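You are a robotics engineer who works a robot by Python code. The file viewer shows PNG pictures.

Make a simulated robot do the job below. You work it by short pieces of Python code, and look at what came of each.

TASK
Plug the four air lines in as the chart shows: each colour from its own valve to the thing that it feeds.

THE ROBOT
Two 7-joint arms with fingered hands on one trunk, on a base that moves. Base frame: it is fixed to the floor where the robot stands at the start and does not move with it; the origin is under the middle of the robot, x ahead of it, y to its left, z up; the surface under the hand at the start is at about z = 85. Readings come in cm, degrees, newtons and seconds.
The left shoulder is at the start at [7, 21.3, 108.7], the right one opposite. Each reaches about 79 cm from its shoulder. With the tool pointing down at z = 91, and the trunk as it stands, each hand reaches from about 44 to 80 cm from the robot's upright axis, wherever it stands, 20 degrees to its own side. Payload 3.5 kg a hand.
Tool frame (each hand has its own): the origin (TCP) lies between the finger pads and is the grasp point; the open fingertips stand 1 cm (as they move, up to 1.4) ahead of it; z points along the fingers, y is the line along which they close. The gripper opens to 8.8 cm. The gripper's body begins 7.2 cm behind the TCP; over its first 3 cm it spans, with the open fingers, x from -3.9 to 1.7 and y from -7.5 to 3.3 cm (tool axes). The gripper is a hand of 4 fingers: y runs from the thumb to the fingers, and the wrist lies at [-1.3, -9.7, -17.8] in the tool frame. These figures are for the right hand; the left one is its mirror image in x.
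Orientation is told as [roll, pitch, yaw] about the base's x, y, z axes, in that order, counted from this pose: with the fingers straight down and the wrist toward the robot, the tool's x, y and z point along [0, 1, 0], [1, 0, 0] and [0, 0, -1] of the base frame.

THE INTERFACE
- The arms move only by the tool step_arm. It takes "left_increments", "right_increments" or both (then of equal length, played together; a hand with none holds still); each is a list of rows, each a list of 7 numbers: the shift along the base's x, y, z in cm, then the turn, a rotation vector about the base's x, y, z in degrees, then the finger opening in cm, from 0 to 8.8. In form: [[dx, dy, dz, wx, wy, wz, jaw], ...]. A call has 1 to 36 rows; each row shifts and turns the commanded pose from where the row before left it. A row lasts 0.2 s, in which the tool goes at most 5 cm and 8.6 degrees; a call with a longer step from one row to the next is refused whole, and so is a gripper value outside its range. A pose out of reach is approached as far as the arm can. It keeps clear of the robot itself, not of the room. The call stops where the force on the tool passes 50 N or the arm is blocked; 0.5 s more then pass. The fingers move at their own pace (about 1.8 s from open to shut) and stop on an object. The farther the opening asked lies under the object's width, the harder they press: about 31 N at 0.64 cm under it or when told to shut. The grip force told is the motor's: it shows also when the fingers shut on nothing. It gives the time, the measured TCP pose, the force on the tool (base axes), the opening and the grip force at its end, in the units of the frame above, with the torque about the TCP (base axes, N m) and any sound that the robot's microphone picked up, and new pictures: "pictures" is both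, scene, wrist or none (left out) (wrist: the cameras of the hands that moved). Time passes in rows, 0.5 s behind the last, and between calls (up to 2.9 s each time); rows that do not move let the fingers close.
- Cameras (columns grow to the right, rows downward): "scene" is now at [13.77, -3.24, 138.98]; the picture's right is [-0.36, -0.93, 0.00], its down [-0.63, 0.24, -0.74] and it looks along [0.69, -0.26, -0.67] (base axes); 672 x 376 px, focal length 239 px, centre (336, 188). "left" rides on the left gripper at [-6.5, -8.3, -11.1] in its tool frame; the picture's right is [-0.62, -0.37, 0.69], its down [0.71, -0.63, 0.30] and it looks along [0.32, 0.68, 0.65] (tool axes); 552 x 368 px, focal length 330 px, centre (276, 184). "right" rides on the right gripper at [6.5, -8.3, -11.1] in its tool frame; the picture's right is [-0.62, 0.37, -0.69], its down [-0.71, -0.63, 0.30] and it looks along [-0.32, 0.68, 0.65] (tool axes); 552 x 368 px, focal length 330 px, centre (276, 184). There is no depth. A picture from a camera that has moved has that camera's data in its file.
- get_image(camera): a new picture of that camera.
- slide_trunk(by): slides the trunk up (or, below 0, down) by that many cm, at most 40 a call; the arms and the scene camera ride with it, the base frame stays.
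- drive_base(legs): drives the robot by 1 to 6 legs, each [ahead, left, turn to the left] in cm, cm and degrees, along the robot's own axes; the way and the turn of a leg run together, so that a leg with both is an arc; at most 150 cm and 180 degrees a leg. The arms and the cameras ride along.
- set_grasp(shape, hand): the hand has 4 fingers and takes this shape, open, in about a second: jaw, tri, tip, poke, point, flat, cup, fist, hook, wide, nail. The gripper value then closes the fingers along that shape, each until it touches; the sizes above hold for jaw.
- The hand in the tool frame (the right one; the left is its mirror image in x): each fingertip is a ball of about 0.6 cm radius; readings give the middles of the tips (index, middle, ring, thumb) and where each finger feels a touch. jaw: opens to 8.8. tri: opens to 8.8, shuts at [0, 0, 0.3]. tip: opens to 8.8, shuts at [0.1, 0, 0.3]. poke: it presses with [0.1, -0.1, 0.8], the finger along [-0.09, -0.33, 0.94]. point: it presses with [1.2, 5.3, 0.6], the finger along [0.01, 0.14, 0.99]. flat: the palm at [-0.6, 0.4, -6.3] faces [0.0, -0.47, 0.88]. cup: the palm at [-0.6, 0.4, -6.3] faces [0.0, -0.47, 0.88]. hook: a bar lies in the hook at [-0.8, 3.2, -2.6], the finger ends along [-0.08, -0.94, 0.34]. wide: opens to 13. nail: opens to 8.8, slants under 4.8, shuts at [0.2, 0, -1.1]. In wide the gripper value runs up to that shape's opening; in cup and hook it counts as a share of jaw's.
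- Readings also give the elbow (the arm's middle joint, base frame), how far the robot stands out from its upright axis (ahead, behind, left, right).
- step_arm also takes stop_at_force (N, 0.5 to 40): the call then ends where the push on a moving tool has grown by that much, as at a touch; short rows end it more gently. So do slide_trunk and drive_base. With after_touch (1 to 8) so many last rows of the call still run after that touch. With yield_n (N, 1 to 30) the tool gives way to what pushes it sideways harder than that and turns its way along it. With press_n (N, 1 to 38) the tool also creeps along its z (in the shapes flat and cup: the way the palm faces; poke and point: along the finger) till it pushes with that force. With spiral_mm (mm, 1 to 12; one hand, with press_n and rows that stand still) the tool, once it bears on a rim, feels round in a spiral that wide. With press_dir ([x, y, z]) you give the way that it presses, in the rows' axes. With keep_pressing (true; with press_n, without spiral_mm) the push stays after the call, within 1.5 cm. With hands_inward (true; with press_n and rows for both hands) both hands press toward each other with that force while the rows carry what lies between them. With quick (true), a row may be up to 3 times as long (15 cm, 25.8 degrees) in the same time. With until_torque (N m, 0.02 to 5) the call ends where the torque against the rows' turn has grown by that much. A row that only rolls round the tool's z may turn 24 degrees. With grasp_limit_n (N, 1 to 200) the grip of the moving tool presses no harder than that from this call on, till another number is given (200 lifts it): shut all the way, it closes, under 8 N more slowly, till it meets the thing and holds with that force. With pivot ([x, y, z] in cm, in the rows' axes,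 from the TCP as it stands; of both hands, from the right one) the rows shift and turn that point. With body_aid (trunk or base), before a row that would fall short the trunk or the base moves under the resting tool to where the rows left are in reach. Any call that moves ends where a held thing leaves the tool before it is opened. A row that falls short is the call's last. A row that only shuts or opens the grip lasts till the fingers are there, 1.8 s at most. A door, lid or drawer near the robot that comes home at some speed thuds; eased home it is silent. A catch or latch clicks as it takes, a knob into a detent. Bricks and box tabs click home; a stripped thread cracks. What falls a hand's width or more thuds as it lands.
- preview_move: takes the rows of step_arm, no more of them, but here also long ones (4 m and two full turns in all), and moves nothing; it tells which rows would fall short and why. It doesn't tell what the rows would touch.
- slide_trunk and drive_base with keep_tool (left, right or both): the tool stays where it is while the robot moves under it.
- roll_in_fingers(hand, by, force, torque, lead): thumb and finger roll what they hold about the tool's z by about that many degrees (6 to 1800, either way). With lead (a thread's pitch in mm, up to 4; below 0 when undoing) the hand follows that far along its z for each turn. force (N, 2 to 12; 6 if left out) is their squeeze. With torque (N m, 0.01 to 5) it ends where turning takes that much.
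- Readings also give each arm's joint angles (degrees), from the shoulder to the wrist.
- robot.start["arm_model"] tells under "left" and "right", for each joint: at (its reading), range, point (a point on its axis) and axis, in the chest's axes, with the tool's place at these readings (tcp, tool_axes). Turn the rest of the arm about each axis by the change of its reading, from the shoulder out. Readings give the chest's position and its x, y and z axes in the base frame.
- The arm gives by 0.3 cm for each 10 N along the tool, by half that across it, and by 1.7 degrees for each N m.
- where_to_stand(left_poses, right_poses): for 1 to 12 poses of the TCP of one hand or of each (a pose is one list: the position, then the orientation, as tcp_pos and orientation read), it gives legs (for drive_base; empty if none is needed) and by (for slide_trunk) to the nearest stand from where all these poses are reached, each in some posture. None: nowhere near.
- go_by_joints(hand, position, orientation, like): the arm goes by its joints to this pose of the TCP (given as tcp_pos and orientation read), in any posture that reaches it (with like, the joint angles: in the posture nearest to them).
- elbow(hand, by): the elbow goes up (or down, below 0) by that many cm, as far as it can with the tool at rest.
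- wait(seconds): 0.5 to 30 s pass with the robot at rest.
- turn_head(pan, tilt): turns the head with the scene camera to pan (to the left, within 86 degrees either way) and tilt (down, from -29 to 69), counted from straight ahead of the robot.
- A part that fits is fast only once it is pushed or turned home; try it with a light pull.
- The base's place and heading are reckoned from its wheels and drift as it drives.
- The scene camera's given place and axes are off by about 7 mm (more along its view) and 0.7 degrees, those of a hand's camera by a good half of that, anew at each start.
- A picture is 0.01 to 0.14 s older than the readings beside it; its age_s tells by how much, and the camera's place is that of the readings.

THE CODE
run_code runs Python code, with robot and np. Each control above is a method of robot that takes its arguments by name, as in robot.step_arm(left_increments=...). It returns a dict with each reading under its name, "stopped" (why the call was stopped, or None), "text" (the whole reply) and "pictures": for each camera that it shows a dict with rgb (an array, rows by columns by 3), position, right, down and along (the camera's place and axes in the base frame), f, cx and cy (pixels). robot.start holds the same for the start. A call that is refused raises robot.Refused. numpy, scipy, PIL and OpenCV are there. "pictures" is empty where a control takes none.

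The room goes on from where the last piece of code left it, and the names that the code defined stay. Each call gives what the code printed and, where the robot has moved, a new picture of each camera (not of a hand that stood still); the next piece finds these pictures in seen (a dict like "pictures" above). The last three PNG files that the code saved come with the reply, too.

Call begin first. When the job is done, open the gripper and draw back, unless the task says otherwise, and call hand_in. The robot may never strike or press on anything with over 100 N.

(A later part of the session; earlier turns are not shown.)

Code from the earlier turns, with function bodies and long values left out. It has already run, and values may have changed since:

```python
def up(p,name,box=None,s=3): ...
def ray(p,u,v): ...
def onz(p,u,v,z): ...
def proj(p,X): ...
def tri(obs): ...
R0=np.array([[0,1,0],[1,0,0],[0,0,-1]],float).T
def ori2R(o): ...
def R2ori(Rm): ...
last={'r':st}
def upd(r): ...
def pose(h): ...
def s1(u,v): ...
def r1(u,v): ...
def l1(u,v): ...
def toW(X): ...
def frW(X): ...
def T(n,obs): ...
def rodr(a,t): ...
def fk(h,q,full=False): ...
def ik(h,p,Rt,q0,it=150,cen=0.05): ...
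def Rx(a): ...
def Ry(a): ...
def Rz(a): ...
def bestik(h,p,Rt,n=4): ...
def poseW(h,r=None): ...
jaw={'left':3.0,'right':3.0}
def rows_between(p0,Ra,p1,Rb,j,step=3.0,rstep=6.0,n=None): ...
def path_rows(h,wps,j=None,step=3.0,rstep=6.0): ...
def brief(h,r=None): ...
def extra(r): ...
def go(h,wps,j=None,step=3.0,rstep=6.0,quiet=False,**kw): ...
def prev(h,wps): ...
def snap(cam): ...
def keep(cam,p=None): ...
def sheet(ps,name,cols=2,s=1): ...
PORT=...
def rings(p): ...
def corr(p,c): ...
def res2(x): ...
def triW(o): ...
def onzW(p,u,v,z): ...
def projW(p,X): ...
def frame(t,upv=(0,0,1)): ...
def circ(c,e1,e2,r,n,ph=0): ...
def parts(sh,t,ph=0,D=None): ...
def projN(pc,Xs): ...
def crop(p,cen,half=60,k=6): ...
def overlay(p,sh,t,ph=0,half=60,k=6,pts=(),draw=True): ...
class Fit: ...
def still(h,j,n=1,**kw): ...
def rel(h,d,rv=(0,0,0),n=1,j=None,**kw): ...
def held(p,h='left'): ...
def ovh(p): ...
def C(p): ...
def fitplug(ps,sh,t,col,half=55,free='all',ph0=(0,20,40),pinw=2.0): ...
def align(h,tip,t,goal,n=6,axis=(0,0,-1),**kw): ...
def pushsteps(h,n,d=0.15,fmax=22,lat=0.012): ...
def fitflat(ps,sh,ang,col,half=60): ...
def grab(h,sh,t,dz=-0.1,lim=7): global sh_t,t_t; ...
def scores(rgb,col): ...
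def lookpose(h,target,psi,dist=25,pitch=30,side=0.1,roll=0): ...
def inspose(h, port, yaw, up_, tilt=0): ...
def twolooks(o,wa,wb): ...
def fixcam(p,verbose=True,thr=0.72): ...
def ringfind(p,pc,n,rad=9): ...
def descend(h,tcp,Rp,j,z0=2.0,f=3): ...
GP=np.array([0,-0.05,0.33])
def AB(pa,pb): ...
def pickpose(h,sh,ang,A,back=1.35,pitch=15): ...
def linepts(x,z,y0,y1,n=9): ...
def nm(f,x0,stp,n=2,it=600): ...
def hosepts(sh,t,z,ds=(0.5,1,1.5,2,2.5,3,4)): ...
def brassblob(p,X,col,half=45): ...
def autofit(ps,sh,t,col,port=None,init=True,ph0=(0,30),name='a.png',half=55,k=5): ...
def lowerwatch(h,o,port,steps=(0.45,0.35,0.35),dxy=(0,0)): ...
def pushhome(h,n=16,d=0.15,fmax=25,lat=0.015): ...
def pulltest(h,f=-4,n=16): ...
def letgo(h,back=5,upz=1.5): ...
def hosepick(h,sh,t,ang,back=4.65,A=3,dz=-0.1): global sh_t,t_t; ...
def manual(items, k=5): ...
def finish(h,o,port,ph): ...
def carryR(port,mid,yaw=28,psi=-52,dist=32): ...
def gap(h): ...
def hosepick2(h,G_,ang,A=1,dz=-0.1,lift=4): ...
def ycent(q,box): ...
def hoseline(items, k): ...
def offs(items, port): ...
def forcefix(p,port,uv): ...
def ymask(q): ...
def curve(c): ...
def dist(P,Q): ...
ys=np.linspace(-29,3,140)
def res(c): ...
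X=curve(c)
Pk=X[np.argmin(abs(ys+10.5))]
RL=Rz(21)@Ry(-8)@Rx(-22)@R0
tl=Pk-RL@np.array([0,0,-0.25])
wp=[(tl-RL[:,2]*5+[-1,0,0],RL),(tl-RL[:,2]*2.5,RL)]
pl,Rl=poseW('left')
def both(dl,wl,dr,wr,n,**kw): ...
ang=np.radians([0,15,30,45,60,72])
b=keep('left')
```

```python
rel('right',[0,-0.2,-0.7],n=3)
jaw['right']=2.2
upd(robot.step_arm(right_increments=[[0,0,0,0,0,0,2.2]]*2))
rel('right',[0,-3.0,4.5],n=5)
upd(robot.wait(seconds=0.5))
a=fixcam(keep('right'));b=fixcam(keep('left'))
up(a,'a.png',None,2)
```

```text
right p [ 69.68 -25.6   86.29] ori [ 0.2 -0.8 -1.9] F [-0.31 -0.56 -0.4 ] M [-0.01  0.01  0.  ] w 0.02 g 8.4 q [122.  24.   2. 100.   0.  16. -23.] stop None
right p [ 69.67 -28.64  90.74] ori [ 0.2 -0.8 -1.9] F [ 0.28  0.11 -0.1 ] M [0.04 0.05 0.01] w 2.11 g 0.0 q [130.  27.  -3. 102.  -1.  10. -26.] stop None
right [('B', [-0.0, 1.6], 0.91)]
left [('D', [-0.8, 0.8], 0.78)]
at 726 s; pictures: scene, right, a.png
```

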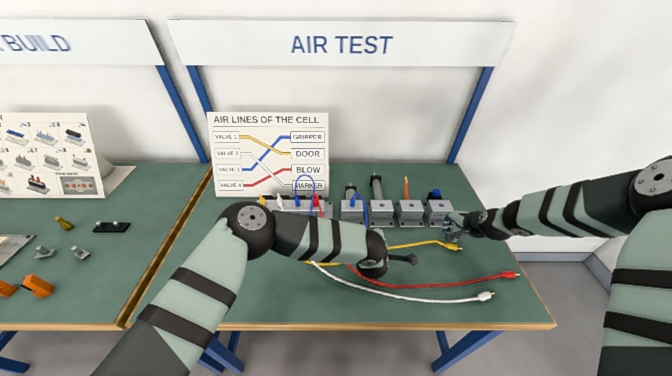

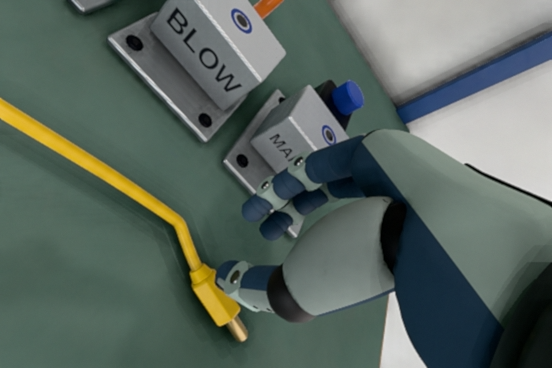

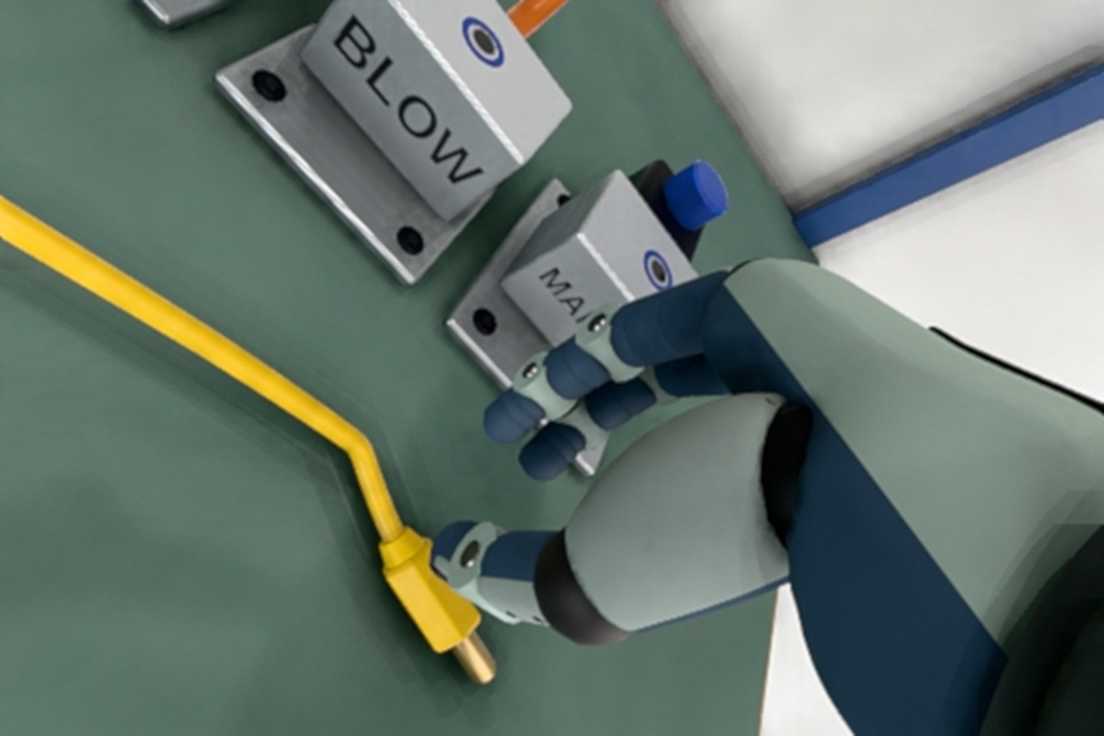

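```python
Kk=onzW(a,361/2,445/2,86.0);Jj=onzW(a,396/2,540/2,85.78);Tp=onzW(a,485/2,675/2,85.78);print(Kk,Jj,Tp)
aA=a
go('right',[(np.array([73.5,-30.5,91.5]),Rz(-25)@Ry(12)@R0)],step=1.5,quiet=True)
upd(robot.wait(seconds=0.5))
aB=fixcam(keep('right'));up(aB,'a.png',None,2)
```

```text
[ 70.64 -26.49  86.  ] [ 69.3  -28.98  85.78] [ 67.94 -33.58  85.78]
right [('M', [-1.2, -0.8], 0.93)]
at 728 s; pictures: scene, right, a.png
```

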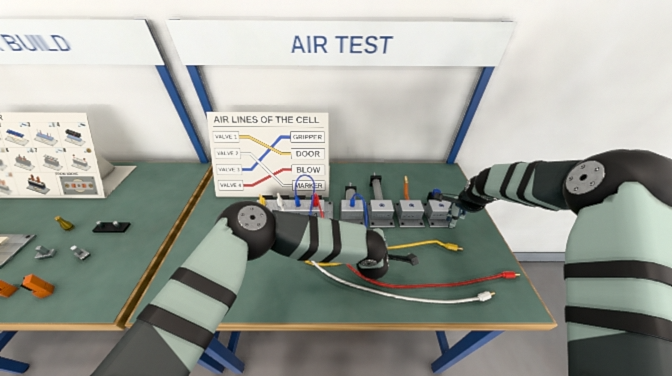

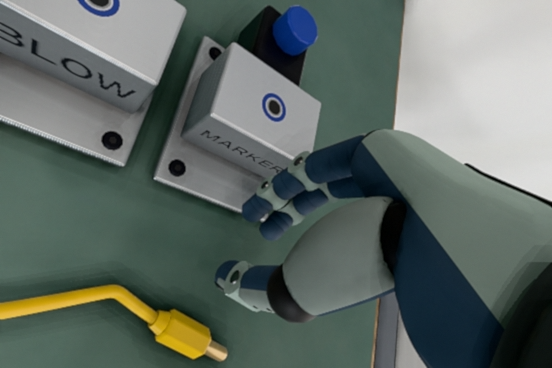

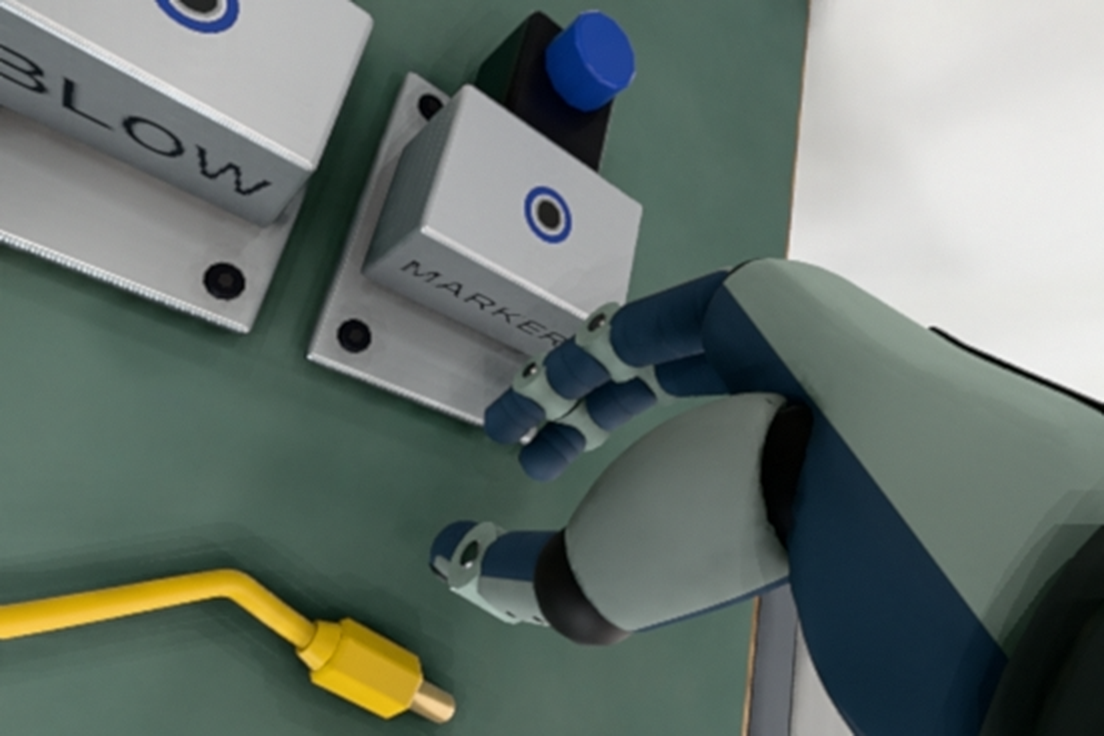

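```python
print('kink',triW([(aA,358/2,443/2),(aB,232/2,583/2)]))
print('J',triW([(aA,395/2,538/2),(aB,309/2,638/2)]))
print('tip',triW([(aA,485/2,675/2),(aB,448/2,708/2)]))
sh,t,an=fitflat([aA,aB],(68.4,-32.1),-106,'yellow',half=70);print(sh-3.25*t)
sheet([overlay(q,sh,t,0,half=90,k=5,pts=[sh-3.25*t]) for q in (aA,aB)],'a.png',2)
```

```text
kink (array([ 70.28, -26.27,  86.61]), [[0.8, 0.7], [-1.2, -0.3]])
J (array([ 69.26, -28.85,  85.92]), [[-0.1, -0.1], [0.1, 0.1]])
tip (array([ 67.94, -33.61,  85.77]), [[0.4, 0.3], [-0.4, -0.1]])
fit [ 68.36 -32.03  85.75] -106.05399967258043
[ 69.26 -28.91  85.75]
at 728 s; pictures: a.png
```

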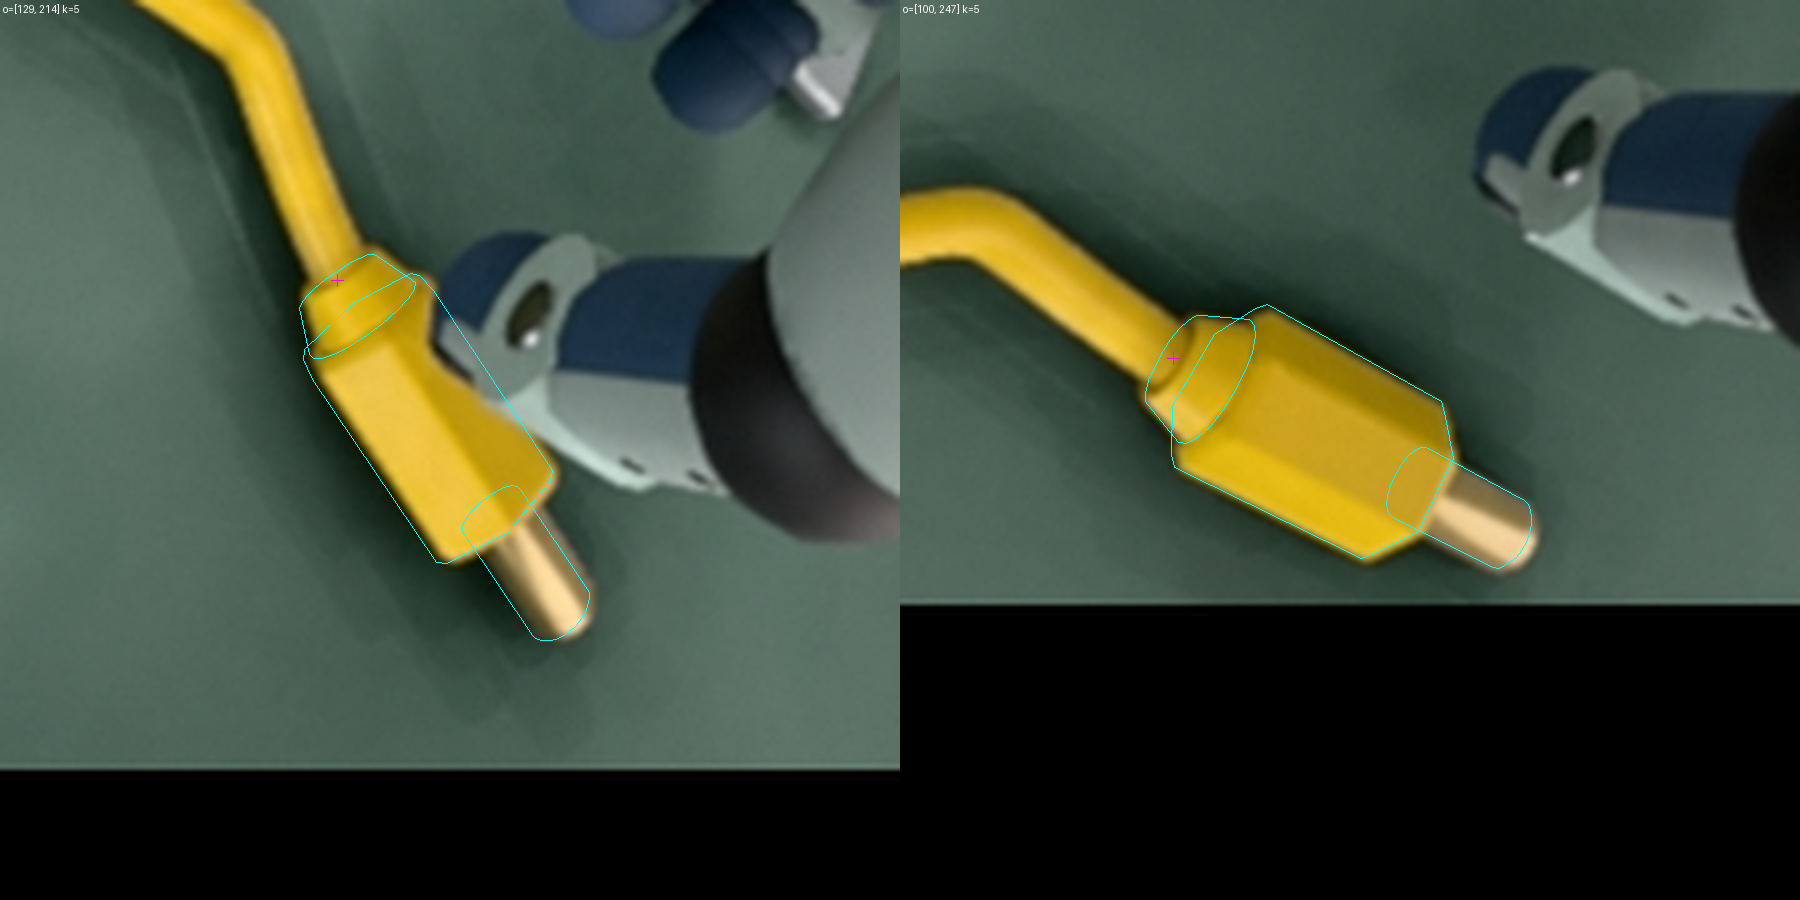

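```python
print(GP)
J=np.array([69.26,-28.9,85.78]);Rp=Rz(-22.5)@Rx(10)@R0;u=Rp[:,0];print(u)
tcp=J+1.45*u-Rp@np.array([0,-0.1,-0.02]);print(tcp)
go('right',[(tcp-Rp[:,2]*3.5,Rp)],j=1.8,quiet=True)
go('right',[(tcp-Rp[:,2]*1.5,Rp)],quiet=True)
a0=keep('right')
r=go('right',[(tcp+[0,0,-0.6],Rp)],step=0.2,stop_at_force=2.5)
p,_=poseW('right');e=tcp-p;print(e)
a1=fixcam(keep('right'));p,Rm=poseW('right')
ft=np.array(last['r']['right_fingertips'])[[0,1,3]];print([p+Rm@f for f in ft])
sheet([overlay(q,J,[0,0,-1],0,half=70,k=5,draw=False,pts=[J,J+1.45*u,J+2.8*u]) for q in (a0,a1)],'a.png',2)
```

```text
[ 0.   -0.05  0.33]
[0.38 0.91 0.17]
[ 69.9  -27.62  86.01]
right p [ 69.8  -27.95  86.18] ori [  9.8  -0.1 -22.5] F [ 0.84 -0.2   1.5 ] M [-0.03 -0.03  0.  ] w 1.91 g 0.1 q [121.  29.   4. 100.   7.  19.  -4.] stop stopped in row 10 (right hand): the force on the tool changed by as much as was asked; the commanded pose now lies on the row's line, as far along as the tool got
   > right_touch: [-, [-1.09, 1.34, 0.99], -, -]
   > stopped in row 10 (right hand): the force on the tool changed by as much as was asked; the commanded pose now lies on the row's line, as far along as the tool got
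[ 0.1   0.34 -0.17]
right [('M', [-0.8, -1.6], 0.91)]
[array([ 71.42, -27.79,  85.97]), array([ 70.9 , -29.08,  85.79]), array([ 68.31, -27.31,  85.93])]
at 732 s; pictures: scene, right, a.png
```

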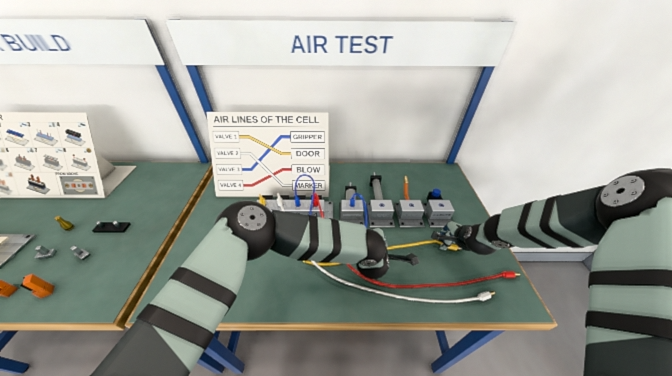

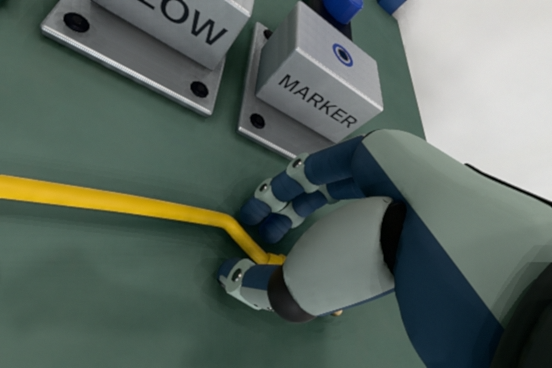

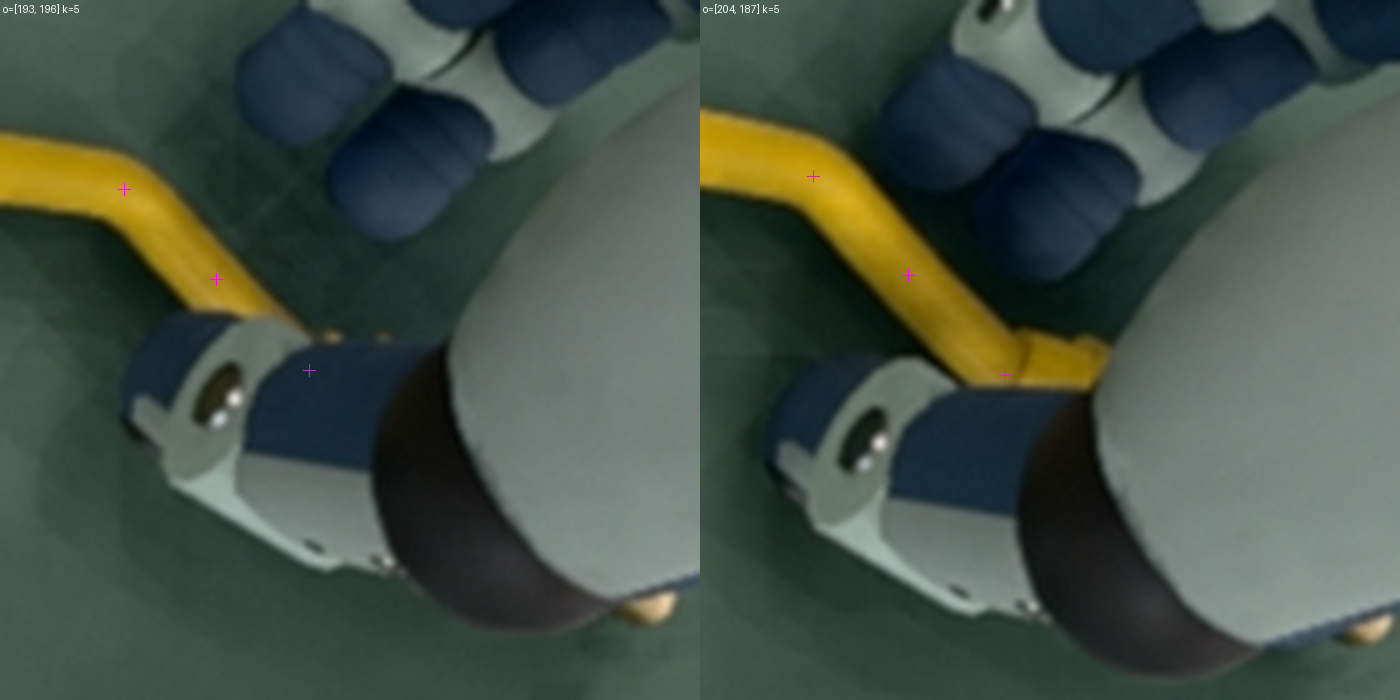

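```python
rel('right',[0.08,0.25,0.03],n=2)
for i in range(4):
    r=still('right',0,4,grasp_limit_n=8);gap('right')
    if r['right_grip_force']>7.3: break
a0=keep('right')
both([0,0,1.5],[0,0,0],[0,0.1,2.0],[0,0,0],6);gap('right')
a1=keep('right')
p,_=poseW('right')
sheet([crop(q,(260,260),70,5)[0] for q in (a0,a1)],'a.png',2)
```

```text
right p [ 69.99 -27.79  86.39] ori [  9.7  -0.  -22.7] F [-0.1  -1.34  2.8 ] M [-0.08 -0.03 -0.03] w 1.81 g 0.0 q [121.  29.   4. 100.   7.  19.  -3.] stop None
   > right_touch: [-, [-1.15, 1.37, 1.02], -, -]
right p [ 69.97 -27.79  86.19] ori [  9.8   0.  -22.5] F [ 2.64 -1.19  4.4 ] M [-0.05 -0.04  0.01] w 0.01 g 8.6 q [121.  29.   5. 100.   7.  19.  -3.] stop None
   > left_mean force: [0.21, 0.09, -0.27]
   > right_mean force: [0.59, -1.56, 3.48]
   > right_touch: [-, [-1.04, 0.36, 1.15], -, -]
gaps [1.43 1.63] [[0.74, 0.31, 0.44], [-0.69, 0.51, 0.48], [0.03, -1.12, 0.29]]
gaps [1.42 1.68] [[0.7, 0.21, 0.3], [-0.75, 0.47, 0.54], [-0.04, -1.21, 0.37]]
at 736 s; pictures: scene, right, left, a.png
```

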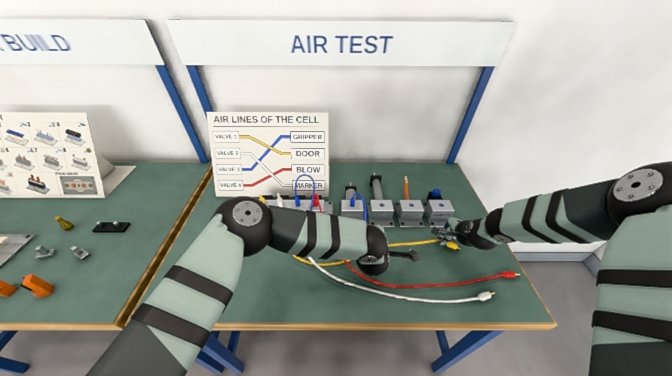

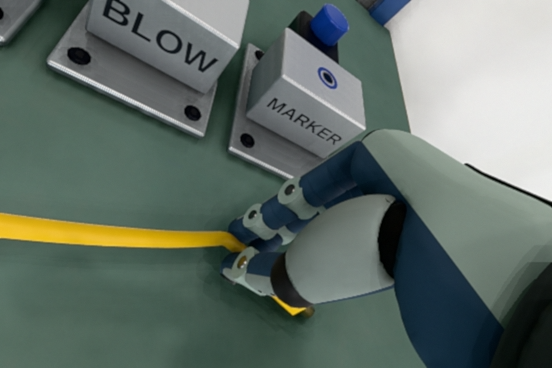

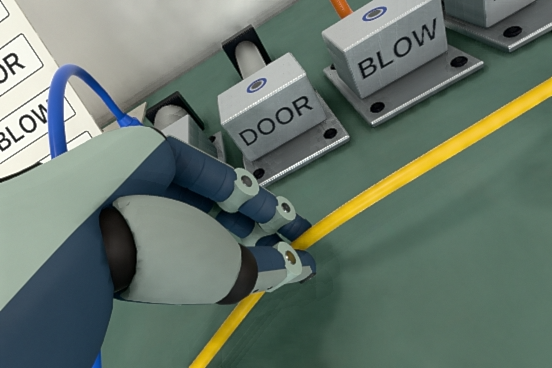

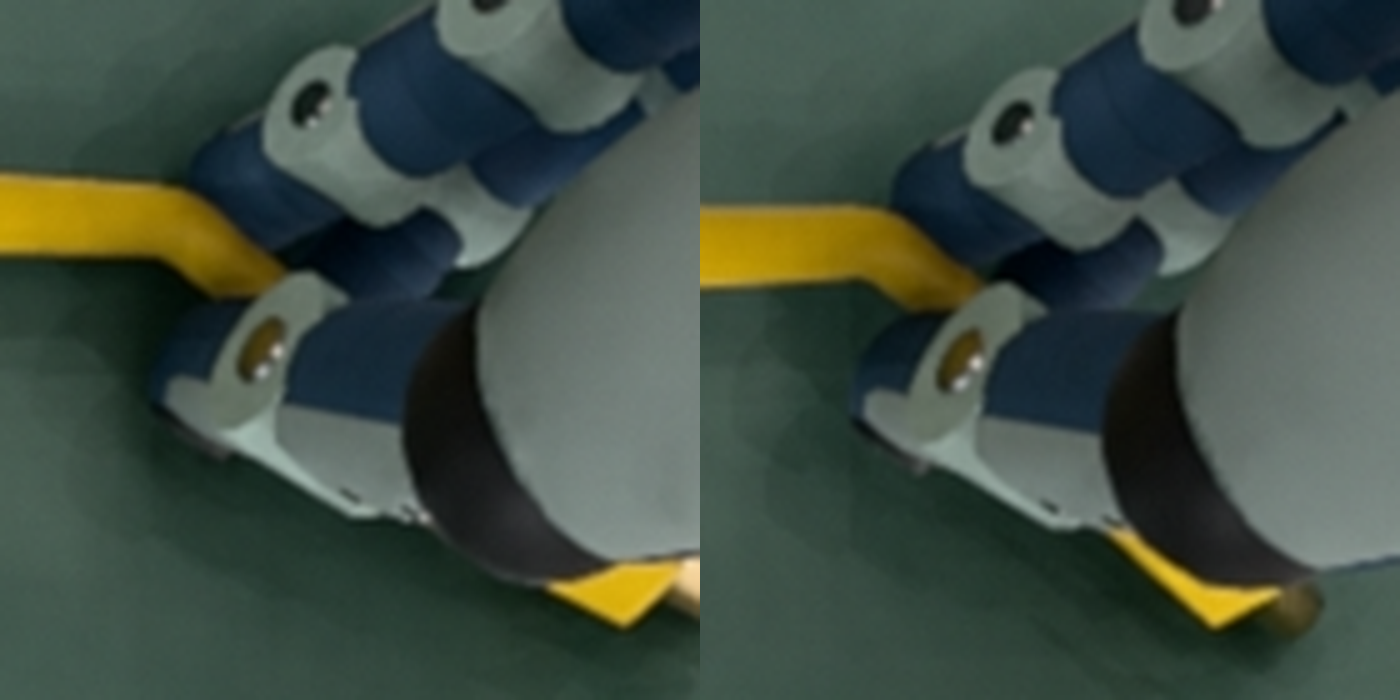

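```python
jaw['left']=2.4
upd(robot.step_arm(left_increments=[[0,0,0,0,0,0,2.4]]*2))
pl,Rl=poseW('left')
w1=lookpose('left',PORT['D']+[0,0,2.5],-20,31,pitch=22,roll=10,side=0.05);print(w1[0])
wp=[(pl-Rl[:,2]*4+[-0.5,0,0],Rl),(np.array([65,-5,98.]),Rz(5)@Ry(-8)@Rx(-15)@R0),(w1[0]+[-1,0,1],w1[1]),w1]
prev('left',wp)
go('left',wp,step=1.5);gap('right')
go('right',[(np.array([69.5,-26.5,92.0]),Rz(-15)@Rx(15)@R0),(np.array([69.5,-24,94.5]),Rz(-15)@Rx(35)@R0)],step=0.7,rstep=3);gap('right')
b=fixcam(keep('left'));a=keep('right')
```

```text
[ 72.41   0.33 104.59]
every row is in reach
left fingertips at the last pose, as now bent (base frame): [[68.0, -28.7, 105.0], [69.0, -27.7, 105.2], [66.7, -24.2, 109.1], [66.3, -25.5, 103.8]]
left p [ 72.52   0.19 104.87] ori [  8.7 -21.5 -26.1] F [ 0.38 -0.93 -0.2 ] M [-0.01  0.01  0.02] w 2.43 g 0.1 q [118.   8.  64.  98.  45.  32. -30.] stop None
gaps [1.46 1.68] [[0.68, 0.25, 0.38], [-0.75, 0.47, 0.54], [-0.04, -1.21, 0.37]]
right p [ 69.39 -24.13  94.61] ori [ 34.8  -0.2 -14.7] F [ 1.01 -0.89 -0.5 ] M [-0.01  0.02  0.02] w 0.01 g 3.7 q [133.  46.   1. 105. -13.   6. -15.] stop None
gaps [1.44 1.59] [[0.68, 0.25, 0.38], [-0.81, 0.4, 0.46], [-0.03, -1.19, 0.33]]
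left [('D', [-0.0, 0.6], 0.93), ('B', [-0.6, 0.8], 0.94)]
at 745 s; pictures: scene, right, left
```

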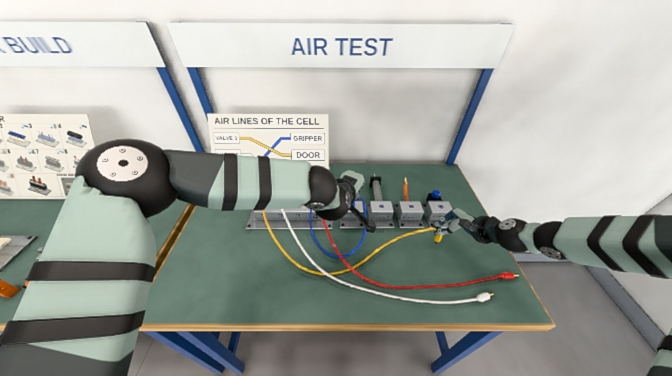

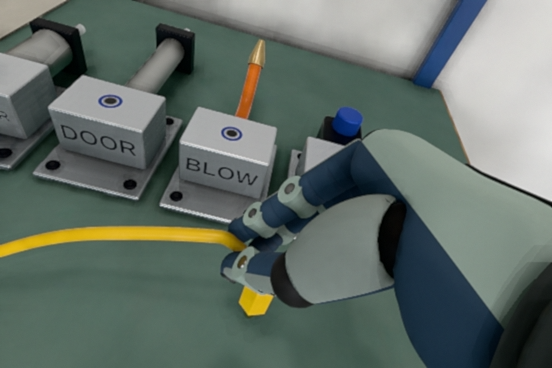

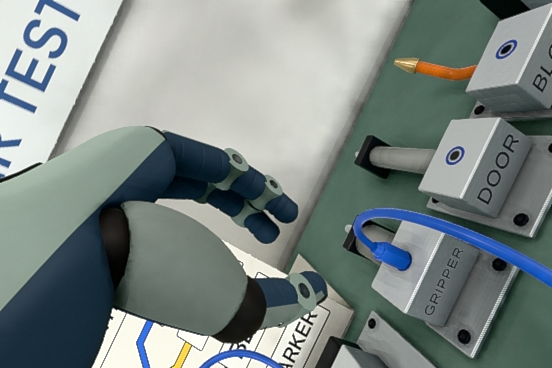

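```python
r=still('right',0,3,grasp_limit_n=8);gap('right')
Ri=Rz(-28)@Ry(-4)@Rx(87)@R0
tgt=PORT['D']+[0.2,-0.2,8.6]
wp=[(np.array([71,-19,98.0]),Rz(-20)@Rx(60)@R0),(tgt+[-6,-2,1.0],Ri),(tgt,Ri)]
for w in wp:
    go('right',[w],step=1.2,rstep=3.5);gap('right')
    f=np.array(last['r']['right_fingertips'])
    if f[0,1]-f[3,1]<1.15: break
upd(robot.wait(seconds=1.5))
b1=fixcam(keep('left'));a1=fixcam(keep('right'))
sheet([overlay(q,PORT['D']+[0,0,3.8],[0,0,-1],0,half=hf,k=k,draw=False,pts=[PORT['D']]) for q,hf,k in ((b1,66,6),(a1,99,4))],'a.png',2)
```

```text
right p [ 69.39 -24.12  94.61] ori [ 34.7  -0.3 -14.7] F [ 0.38 -0.93 -0.6 ] M [ 0.   -0.01  0.02] w 0.01 g 3.5 q [133.  46.   1. 105. -13.   6. -15.] stop None
   > left_mean force: [-0.2, 0.05, -0.09]
   > right_mean force: [0.04, -0.11, 0.12]
gaps [1.44 1.59] [[0.68, 0.25, 0.38], [-0.81, 0.4, 0.46], [-0.03, -1.19, 0.33]]
right p [ 71.18 -18.64  97.98] ori [ 60.1   0.  -19.7] F [0.07 0.89 0.3 ] M [ 0.02 -0.03  0.  ] w 0.01 g 4.1 q [122.  54.  12. 105. -28.   8.  -8.] stop None
gaps [1.54 1.59] [[0.71, 0.35, 0.4], [-0.81, 0.4, 0.46], [-0.03, -1.19, 0.33]]
right p [ 76.17 -12.91  99.86] ori [ 87.1  -3.7 -28.1] F [-0.54 -0.54 -0.2 ] M [-0.03 -0.02  0.01] w 0.01 g 3.8 q [ 92.  45.  32.  91. -57.  21.  -4.] stop None
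gaps [1.35 1.68] [[0.68, 0.16, 0.39], [-0.8, 0.49, 0.51], [-0.03, -1.19, 0.33]]
right p [ 82.34 -11.    98.31] ori [ 87.1  -3.7 -28.1] F [-0.33 -1.32 -0.3 ] M [-0.03 -0.02 -0.04] w 0.01 g 3.6 q [ 86.  35.  37.  72. -50.  20.   8.] stop None
gaps [1.38 1.68] [[0.8, 0.19, 0.37], [-0.8, 0.49, 0.51], [-0.03, -1.19, 0.33]]
left [('D', [-0.4, 0.8], 0.91), ('B', [-0.2, 0.4], 0.94)]
right []
at 758 s; pictures: scene, right, a.png
```

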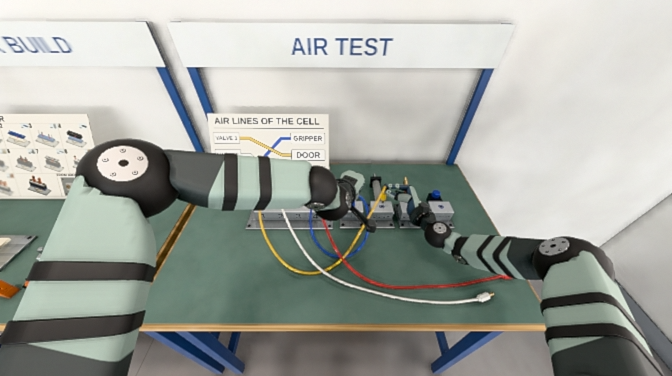

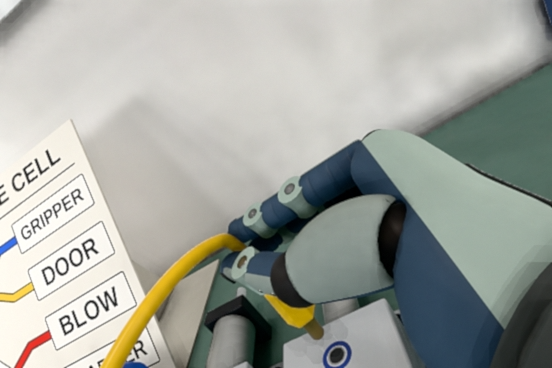

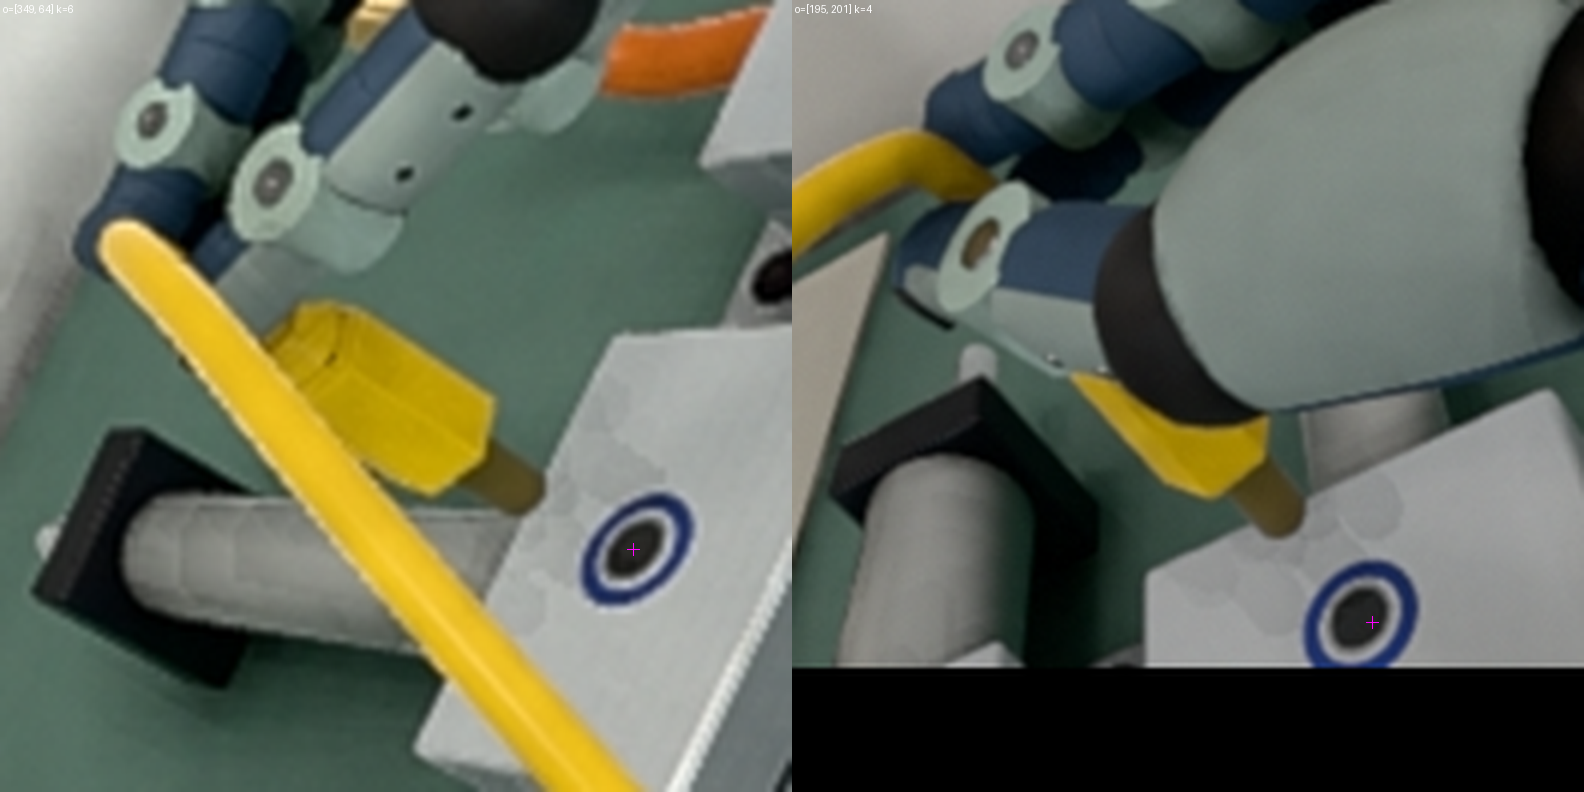

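```python
forcefix(a1,'D',(195+(1360-792)/4,201+618/4));forcefix(b1,'D',(349+637/6,64+548/6))
tp,ax,e=manual([(b1,np.array([349,64.]),np.array([526,489])*5/6,np.array([322,360])*5/6),(a1,np.array([195,201.]),np.array([1283-792,517])*5/4,np.array([1150-792,365])*5/4)])
print(tp-PORT['D'],ax,e)
s_,t_,ph=autofit([b1,a1],tp-1.6*ax,ax,'yellow','D',init=False,half=60,k=6)
```

```text
[0.22 0.04 1.84] [ 0.04 -0.01 -1.  ] [[0.1, 0.0], [-0.1, -0.2]]
tip [0.33 0.06 1.83] axis [-0.05 -0.07 -1.  ] ph -24
at 758 s; pictures: a.png
```

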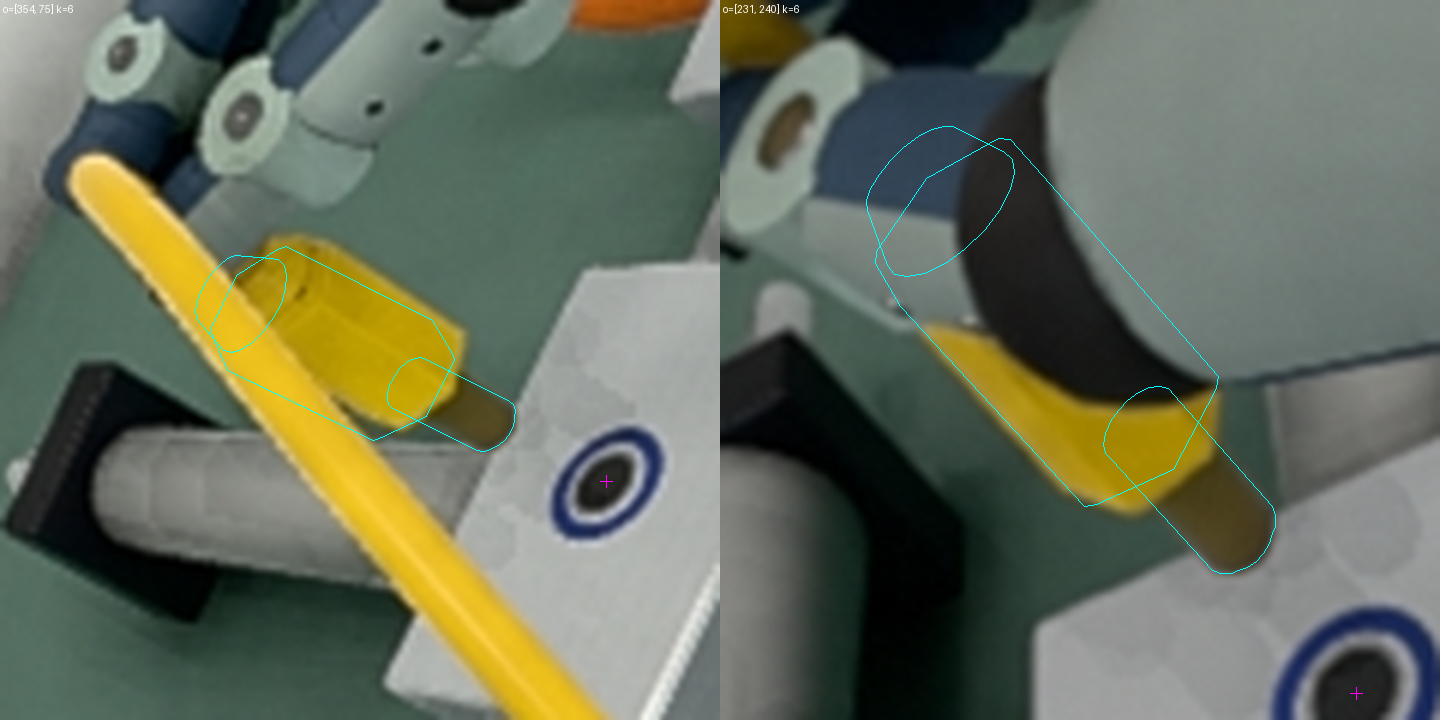

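```python
rel('right',[-0.25,-0.05,-1.25],n=5);gap('right')
upd(robot.wait(seconds=1.0))
b1=fixcam(keep('left'));a1=fixcam(keep('right'))
sheet([overlay(q,PORT['D']+[0,0,1.5],[0,0,-1],0,half=hf,k=k,draw=False,pts=[PORT['D'],PORT['D']+[0,0,0.6],PORT['D']+[0,0,2]]) for q,hf,k in ((b1,44,9),(a1,49,8))],'a.png',2)
```

```text
right p [ 82.31 -11.07  97.38] ori [ 87.1  -3.7 -28.1] F [ 0.37  0.15 -0.3 ] M [-0.02 -0.01  0.  ] w 0.01 g 4.0 q [ 85.  34.  37.  70. -51.  19.   8.] stop None
gaps [1.34 1.68] [[0.76, 0.15, 0.45], [-0.8, 0.49, 0.51], [-0.03, -1.19, 0.33]]
left [('D', [-0.2, 0.4], 0.87), ('B', [-0.8, 1.0], 0.87)]
right [('D', [-1.6, -2.2], 0.87)]
at 763 s; pictures: scene, right, a.png
```

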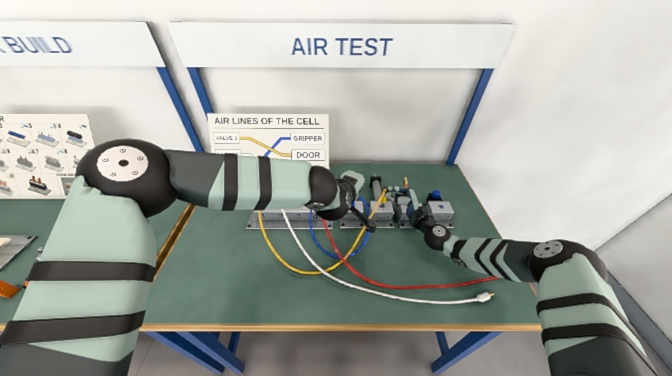

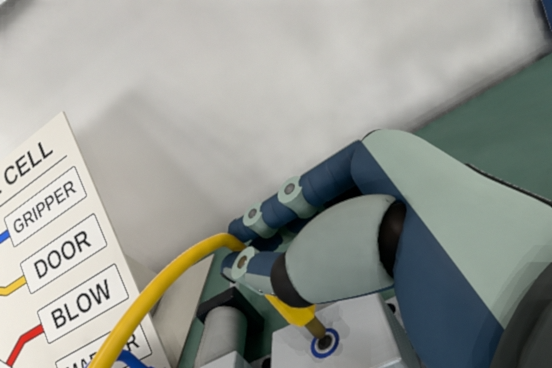

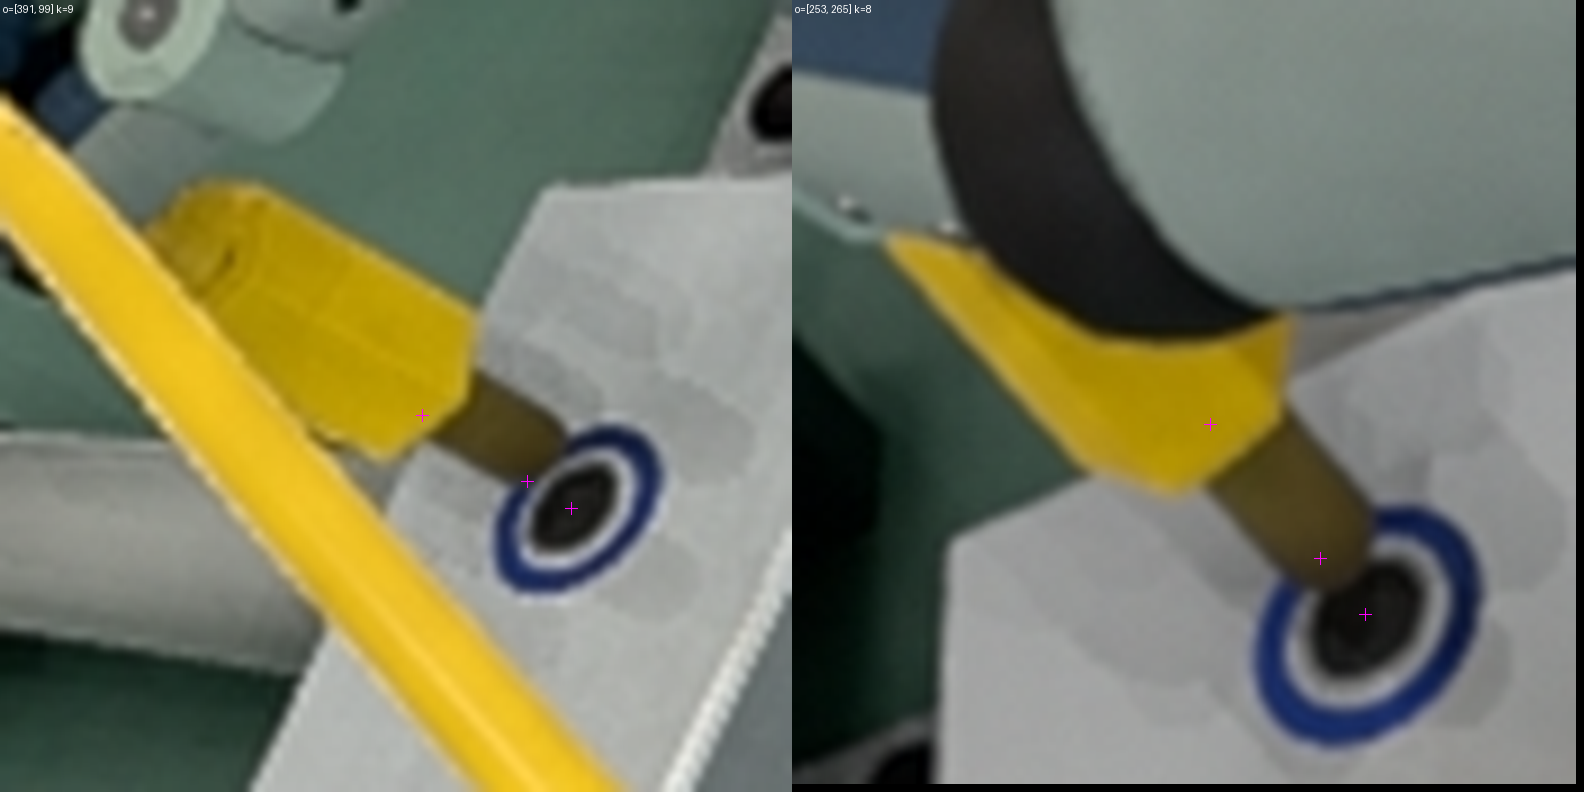

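```python
s=offs([(b1,(391,99),9,(575,509),(450,400),(530,448)),(a1,(253,265),8,(1367-792,620),(1247-792,447),(1330-792,548))],'D')
rel('right',[0.15,0.17,0],n=2)
b1,a1=lowerwatch('right','left','D',steps=(0.3,0.3,0.3,0.3));gap('right')
```

```text
shift [0.18 0.21] axis [-0.02 -0.01 -1.  ] lateral [0.26 0.11]
right p [ 82.3  -11.05  97.12] ori [ 87.1  -3.7 -28.1] F [ 0.22 -0.02 -0.7 ] M [ 0.01 -0.03  0.01] w 0.01 g 4.2 q [ 84.  34.  37.  70. -51.  19.   8.] stop None
[ 82.27 -10.89  96.9 ] [-0.07  0.13 -0.3 ] 
[ 82.2  -10.96  96.62] [-0.18 -0.3  -0.39] 
[ 82.2  -10.83  96.28] [ 0.18 -0.61 -0.41] 
[ 82.18 -10.93  96.14] [ 0.27 -0.03  1.22] 
left []
right [('D', [-2.0, -0.6], 0.82)]
gaps [1.4  1.76] [[0.73, 0.13, 0.27], [-0.8, 0.49, 0.51], [0.02, -1.27, 0.37]]
at 771 s; pictures: scene, right, a.png
```

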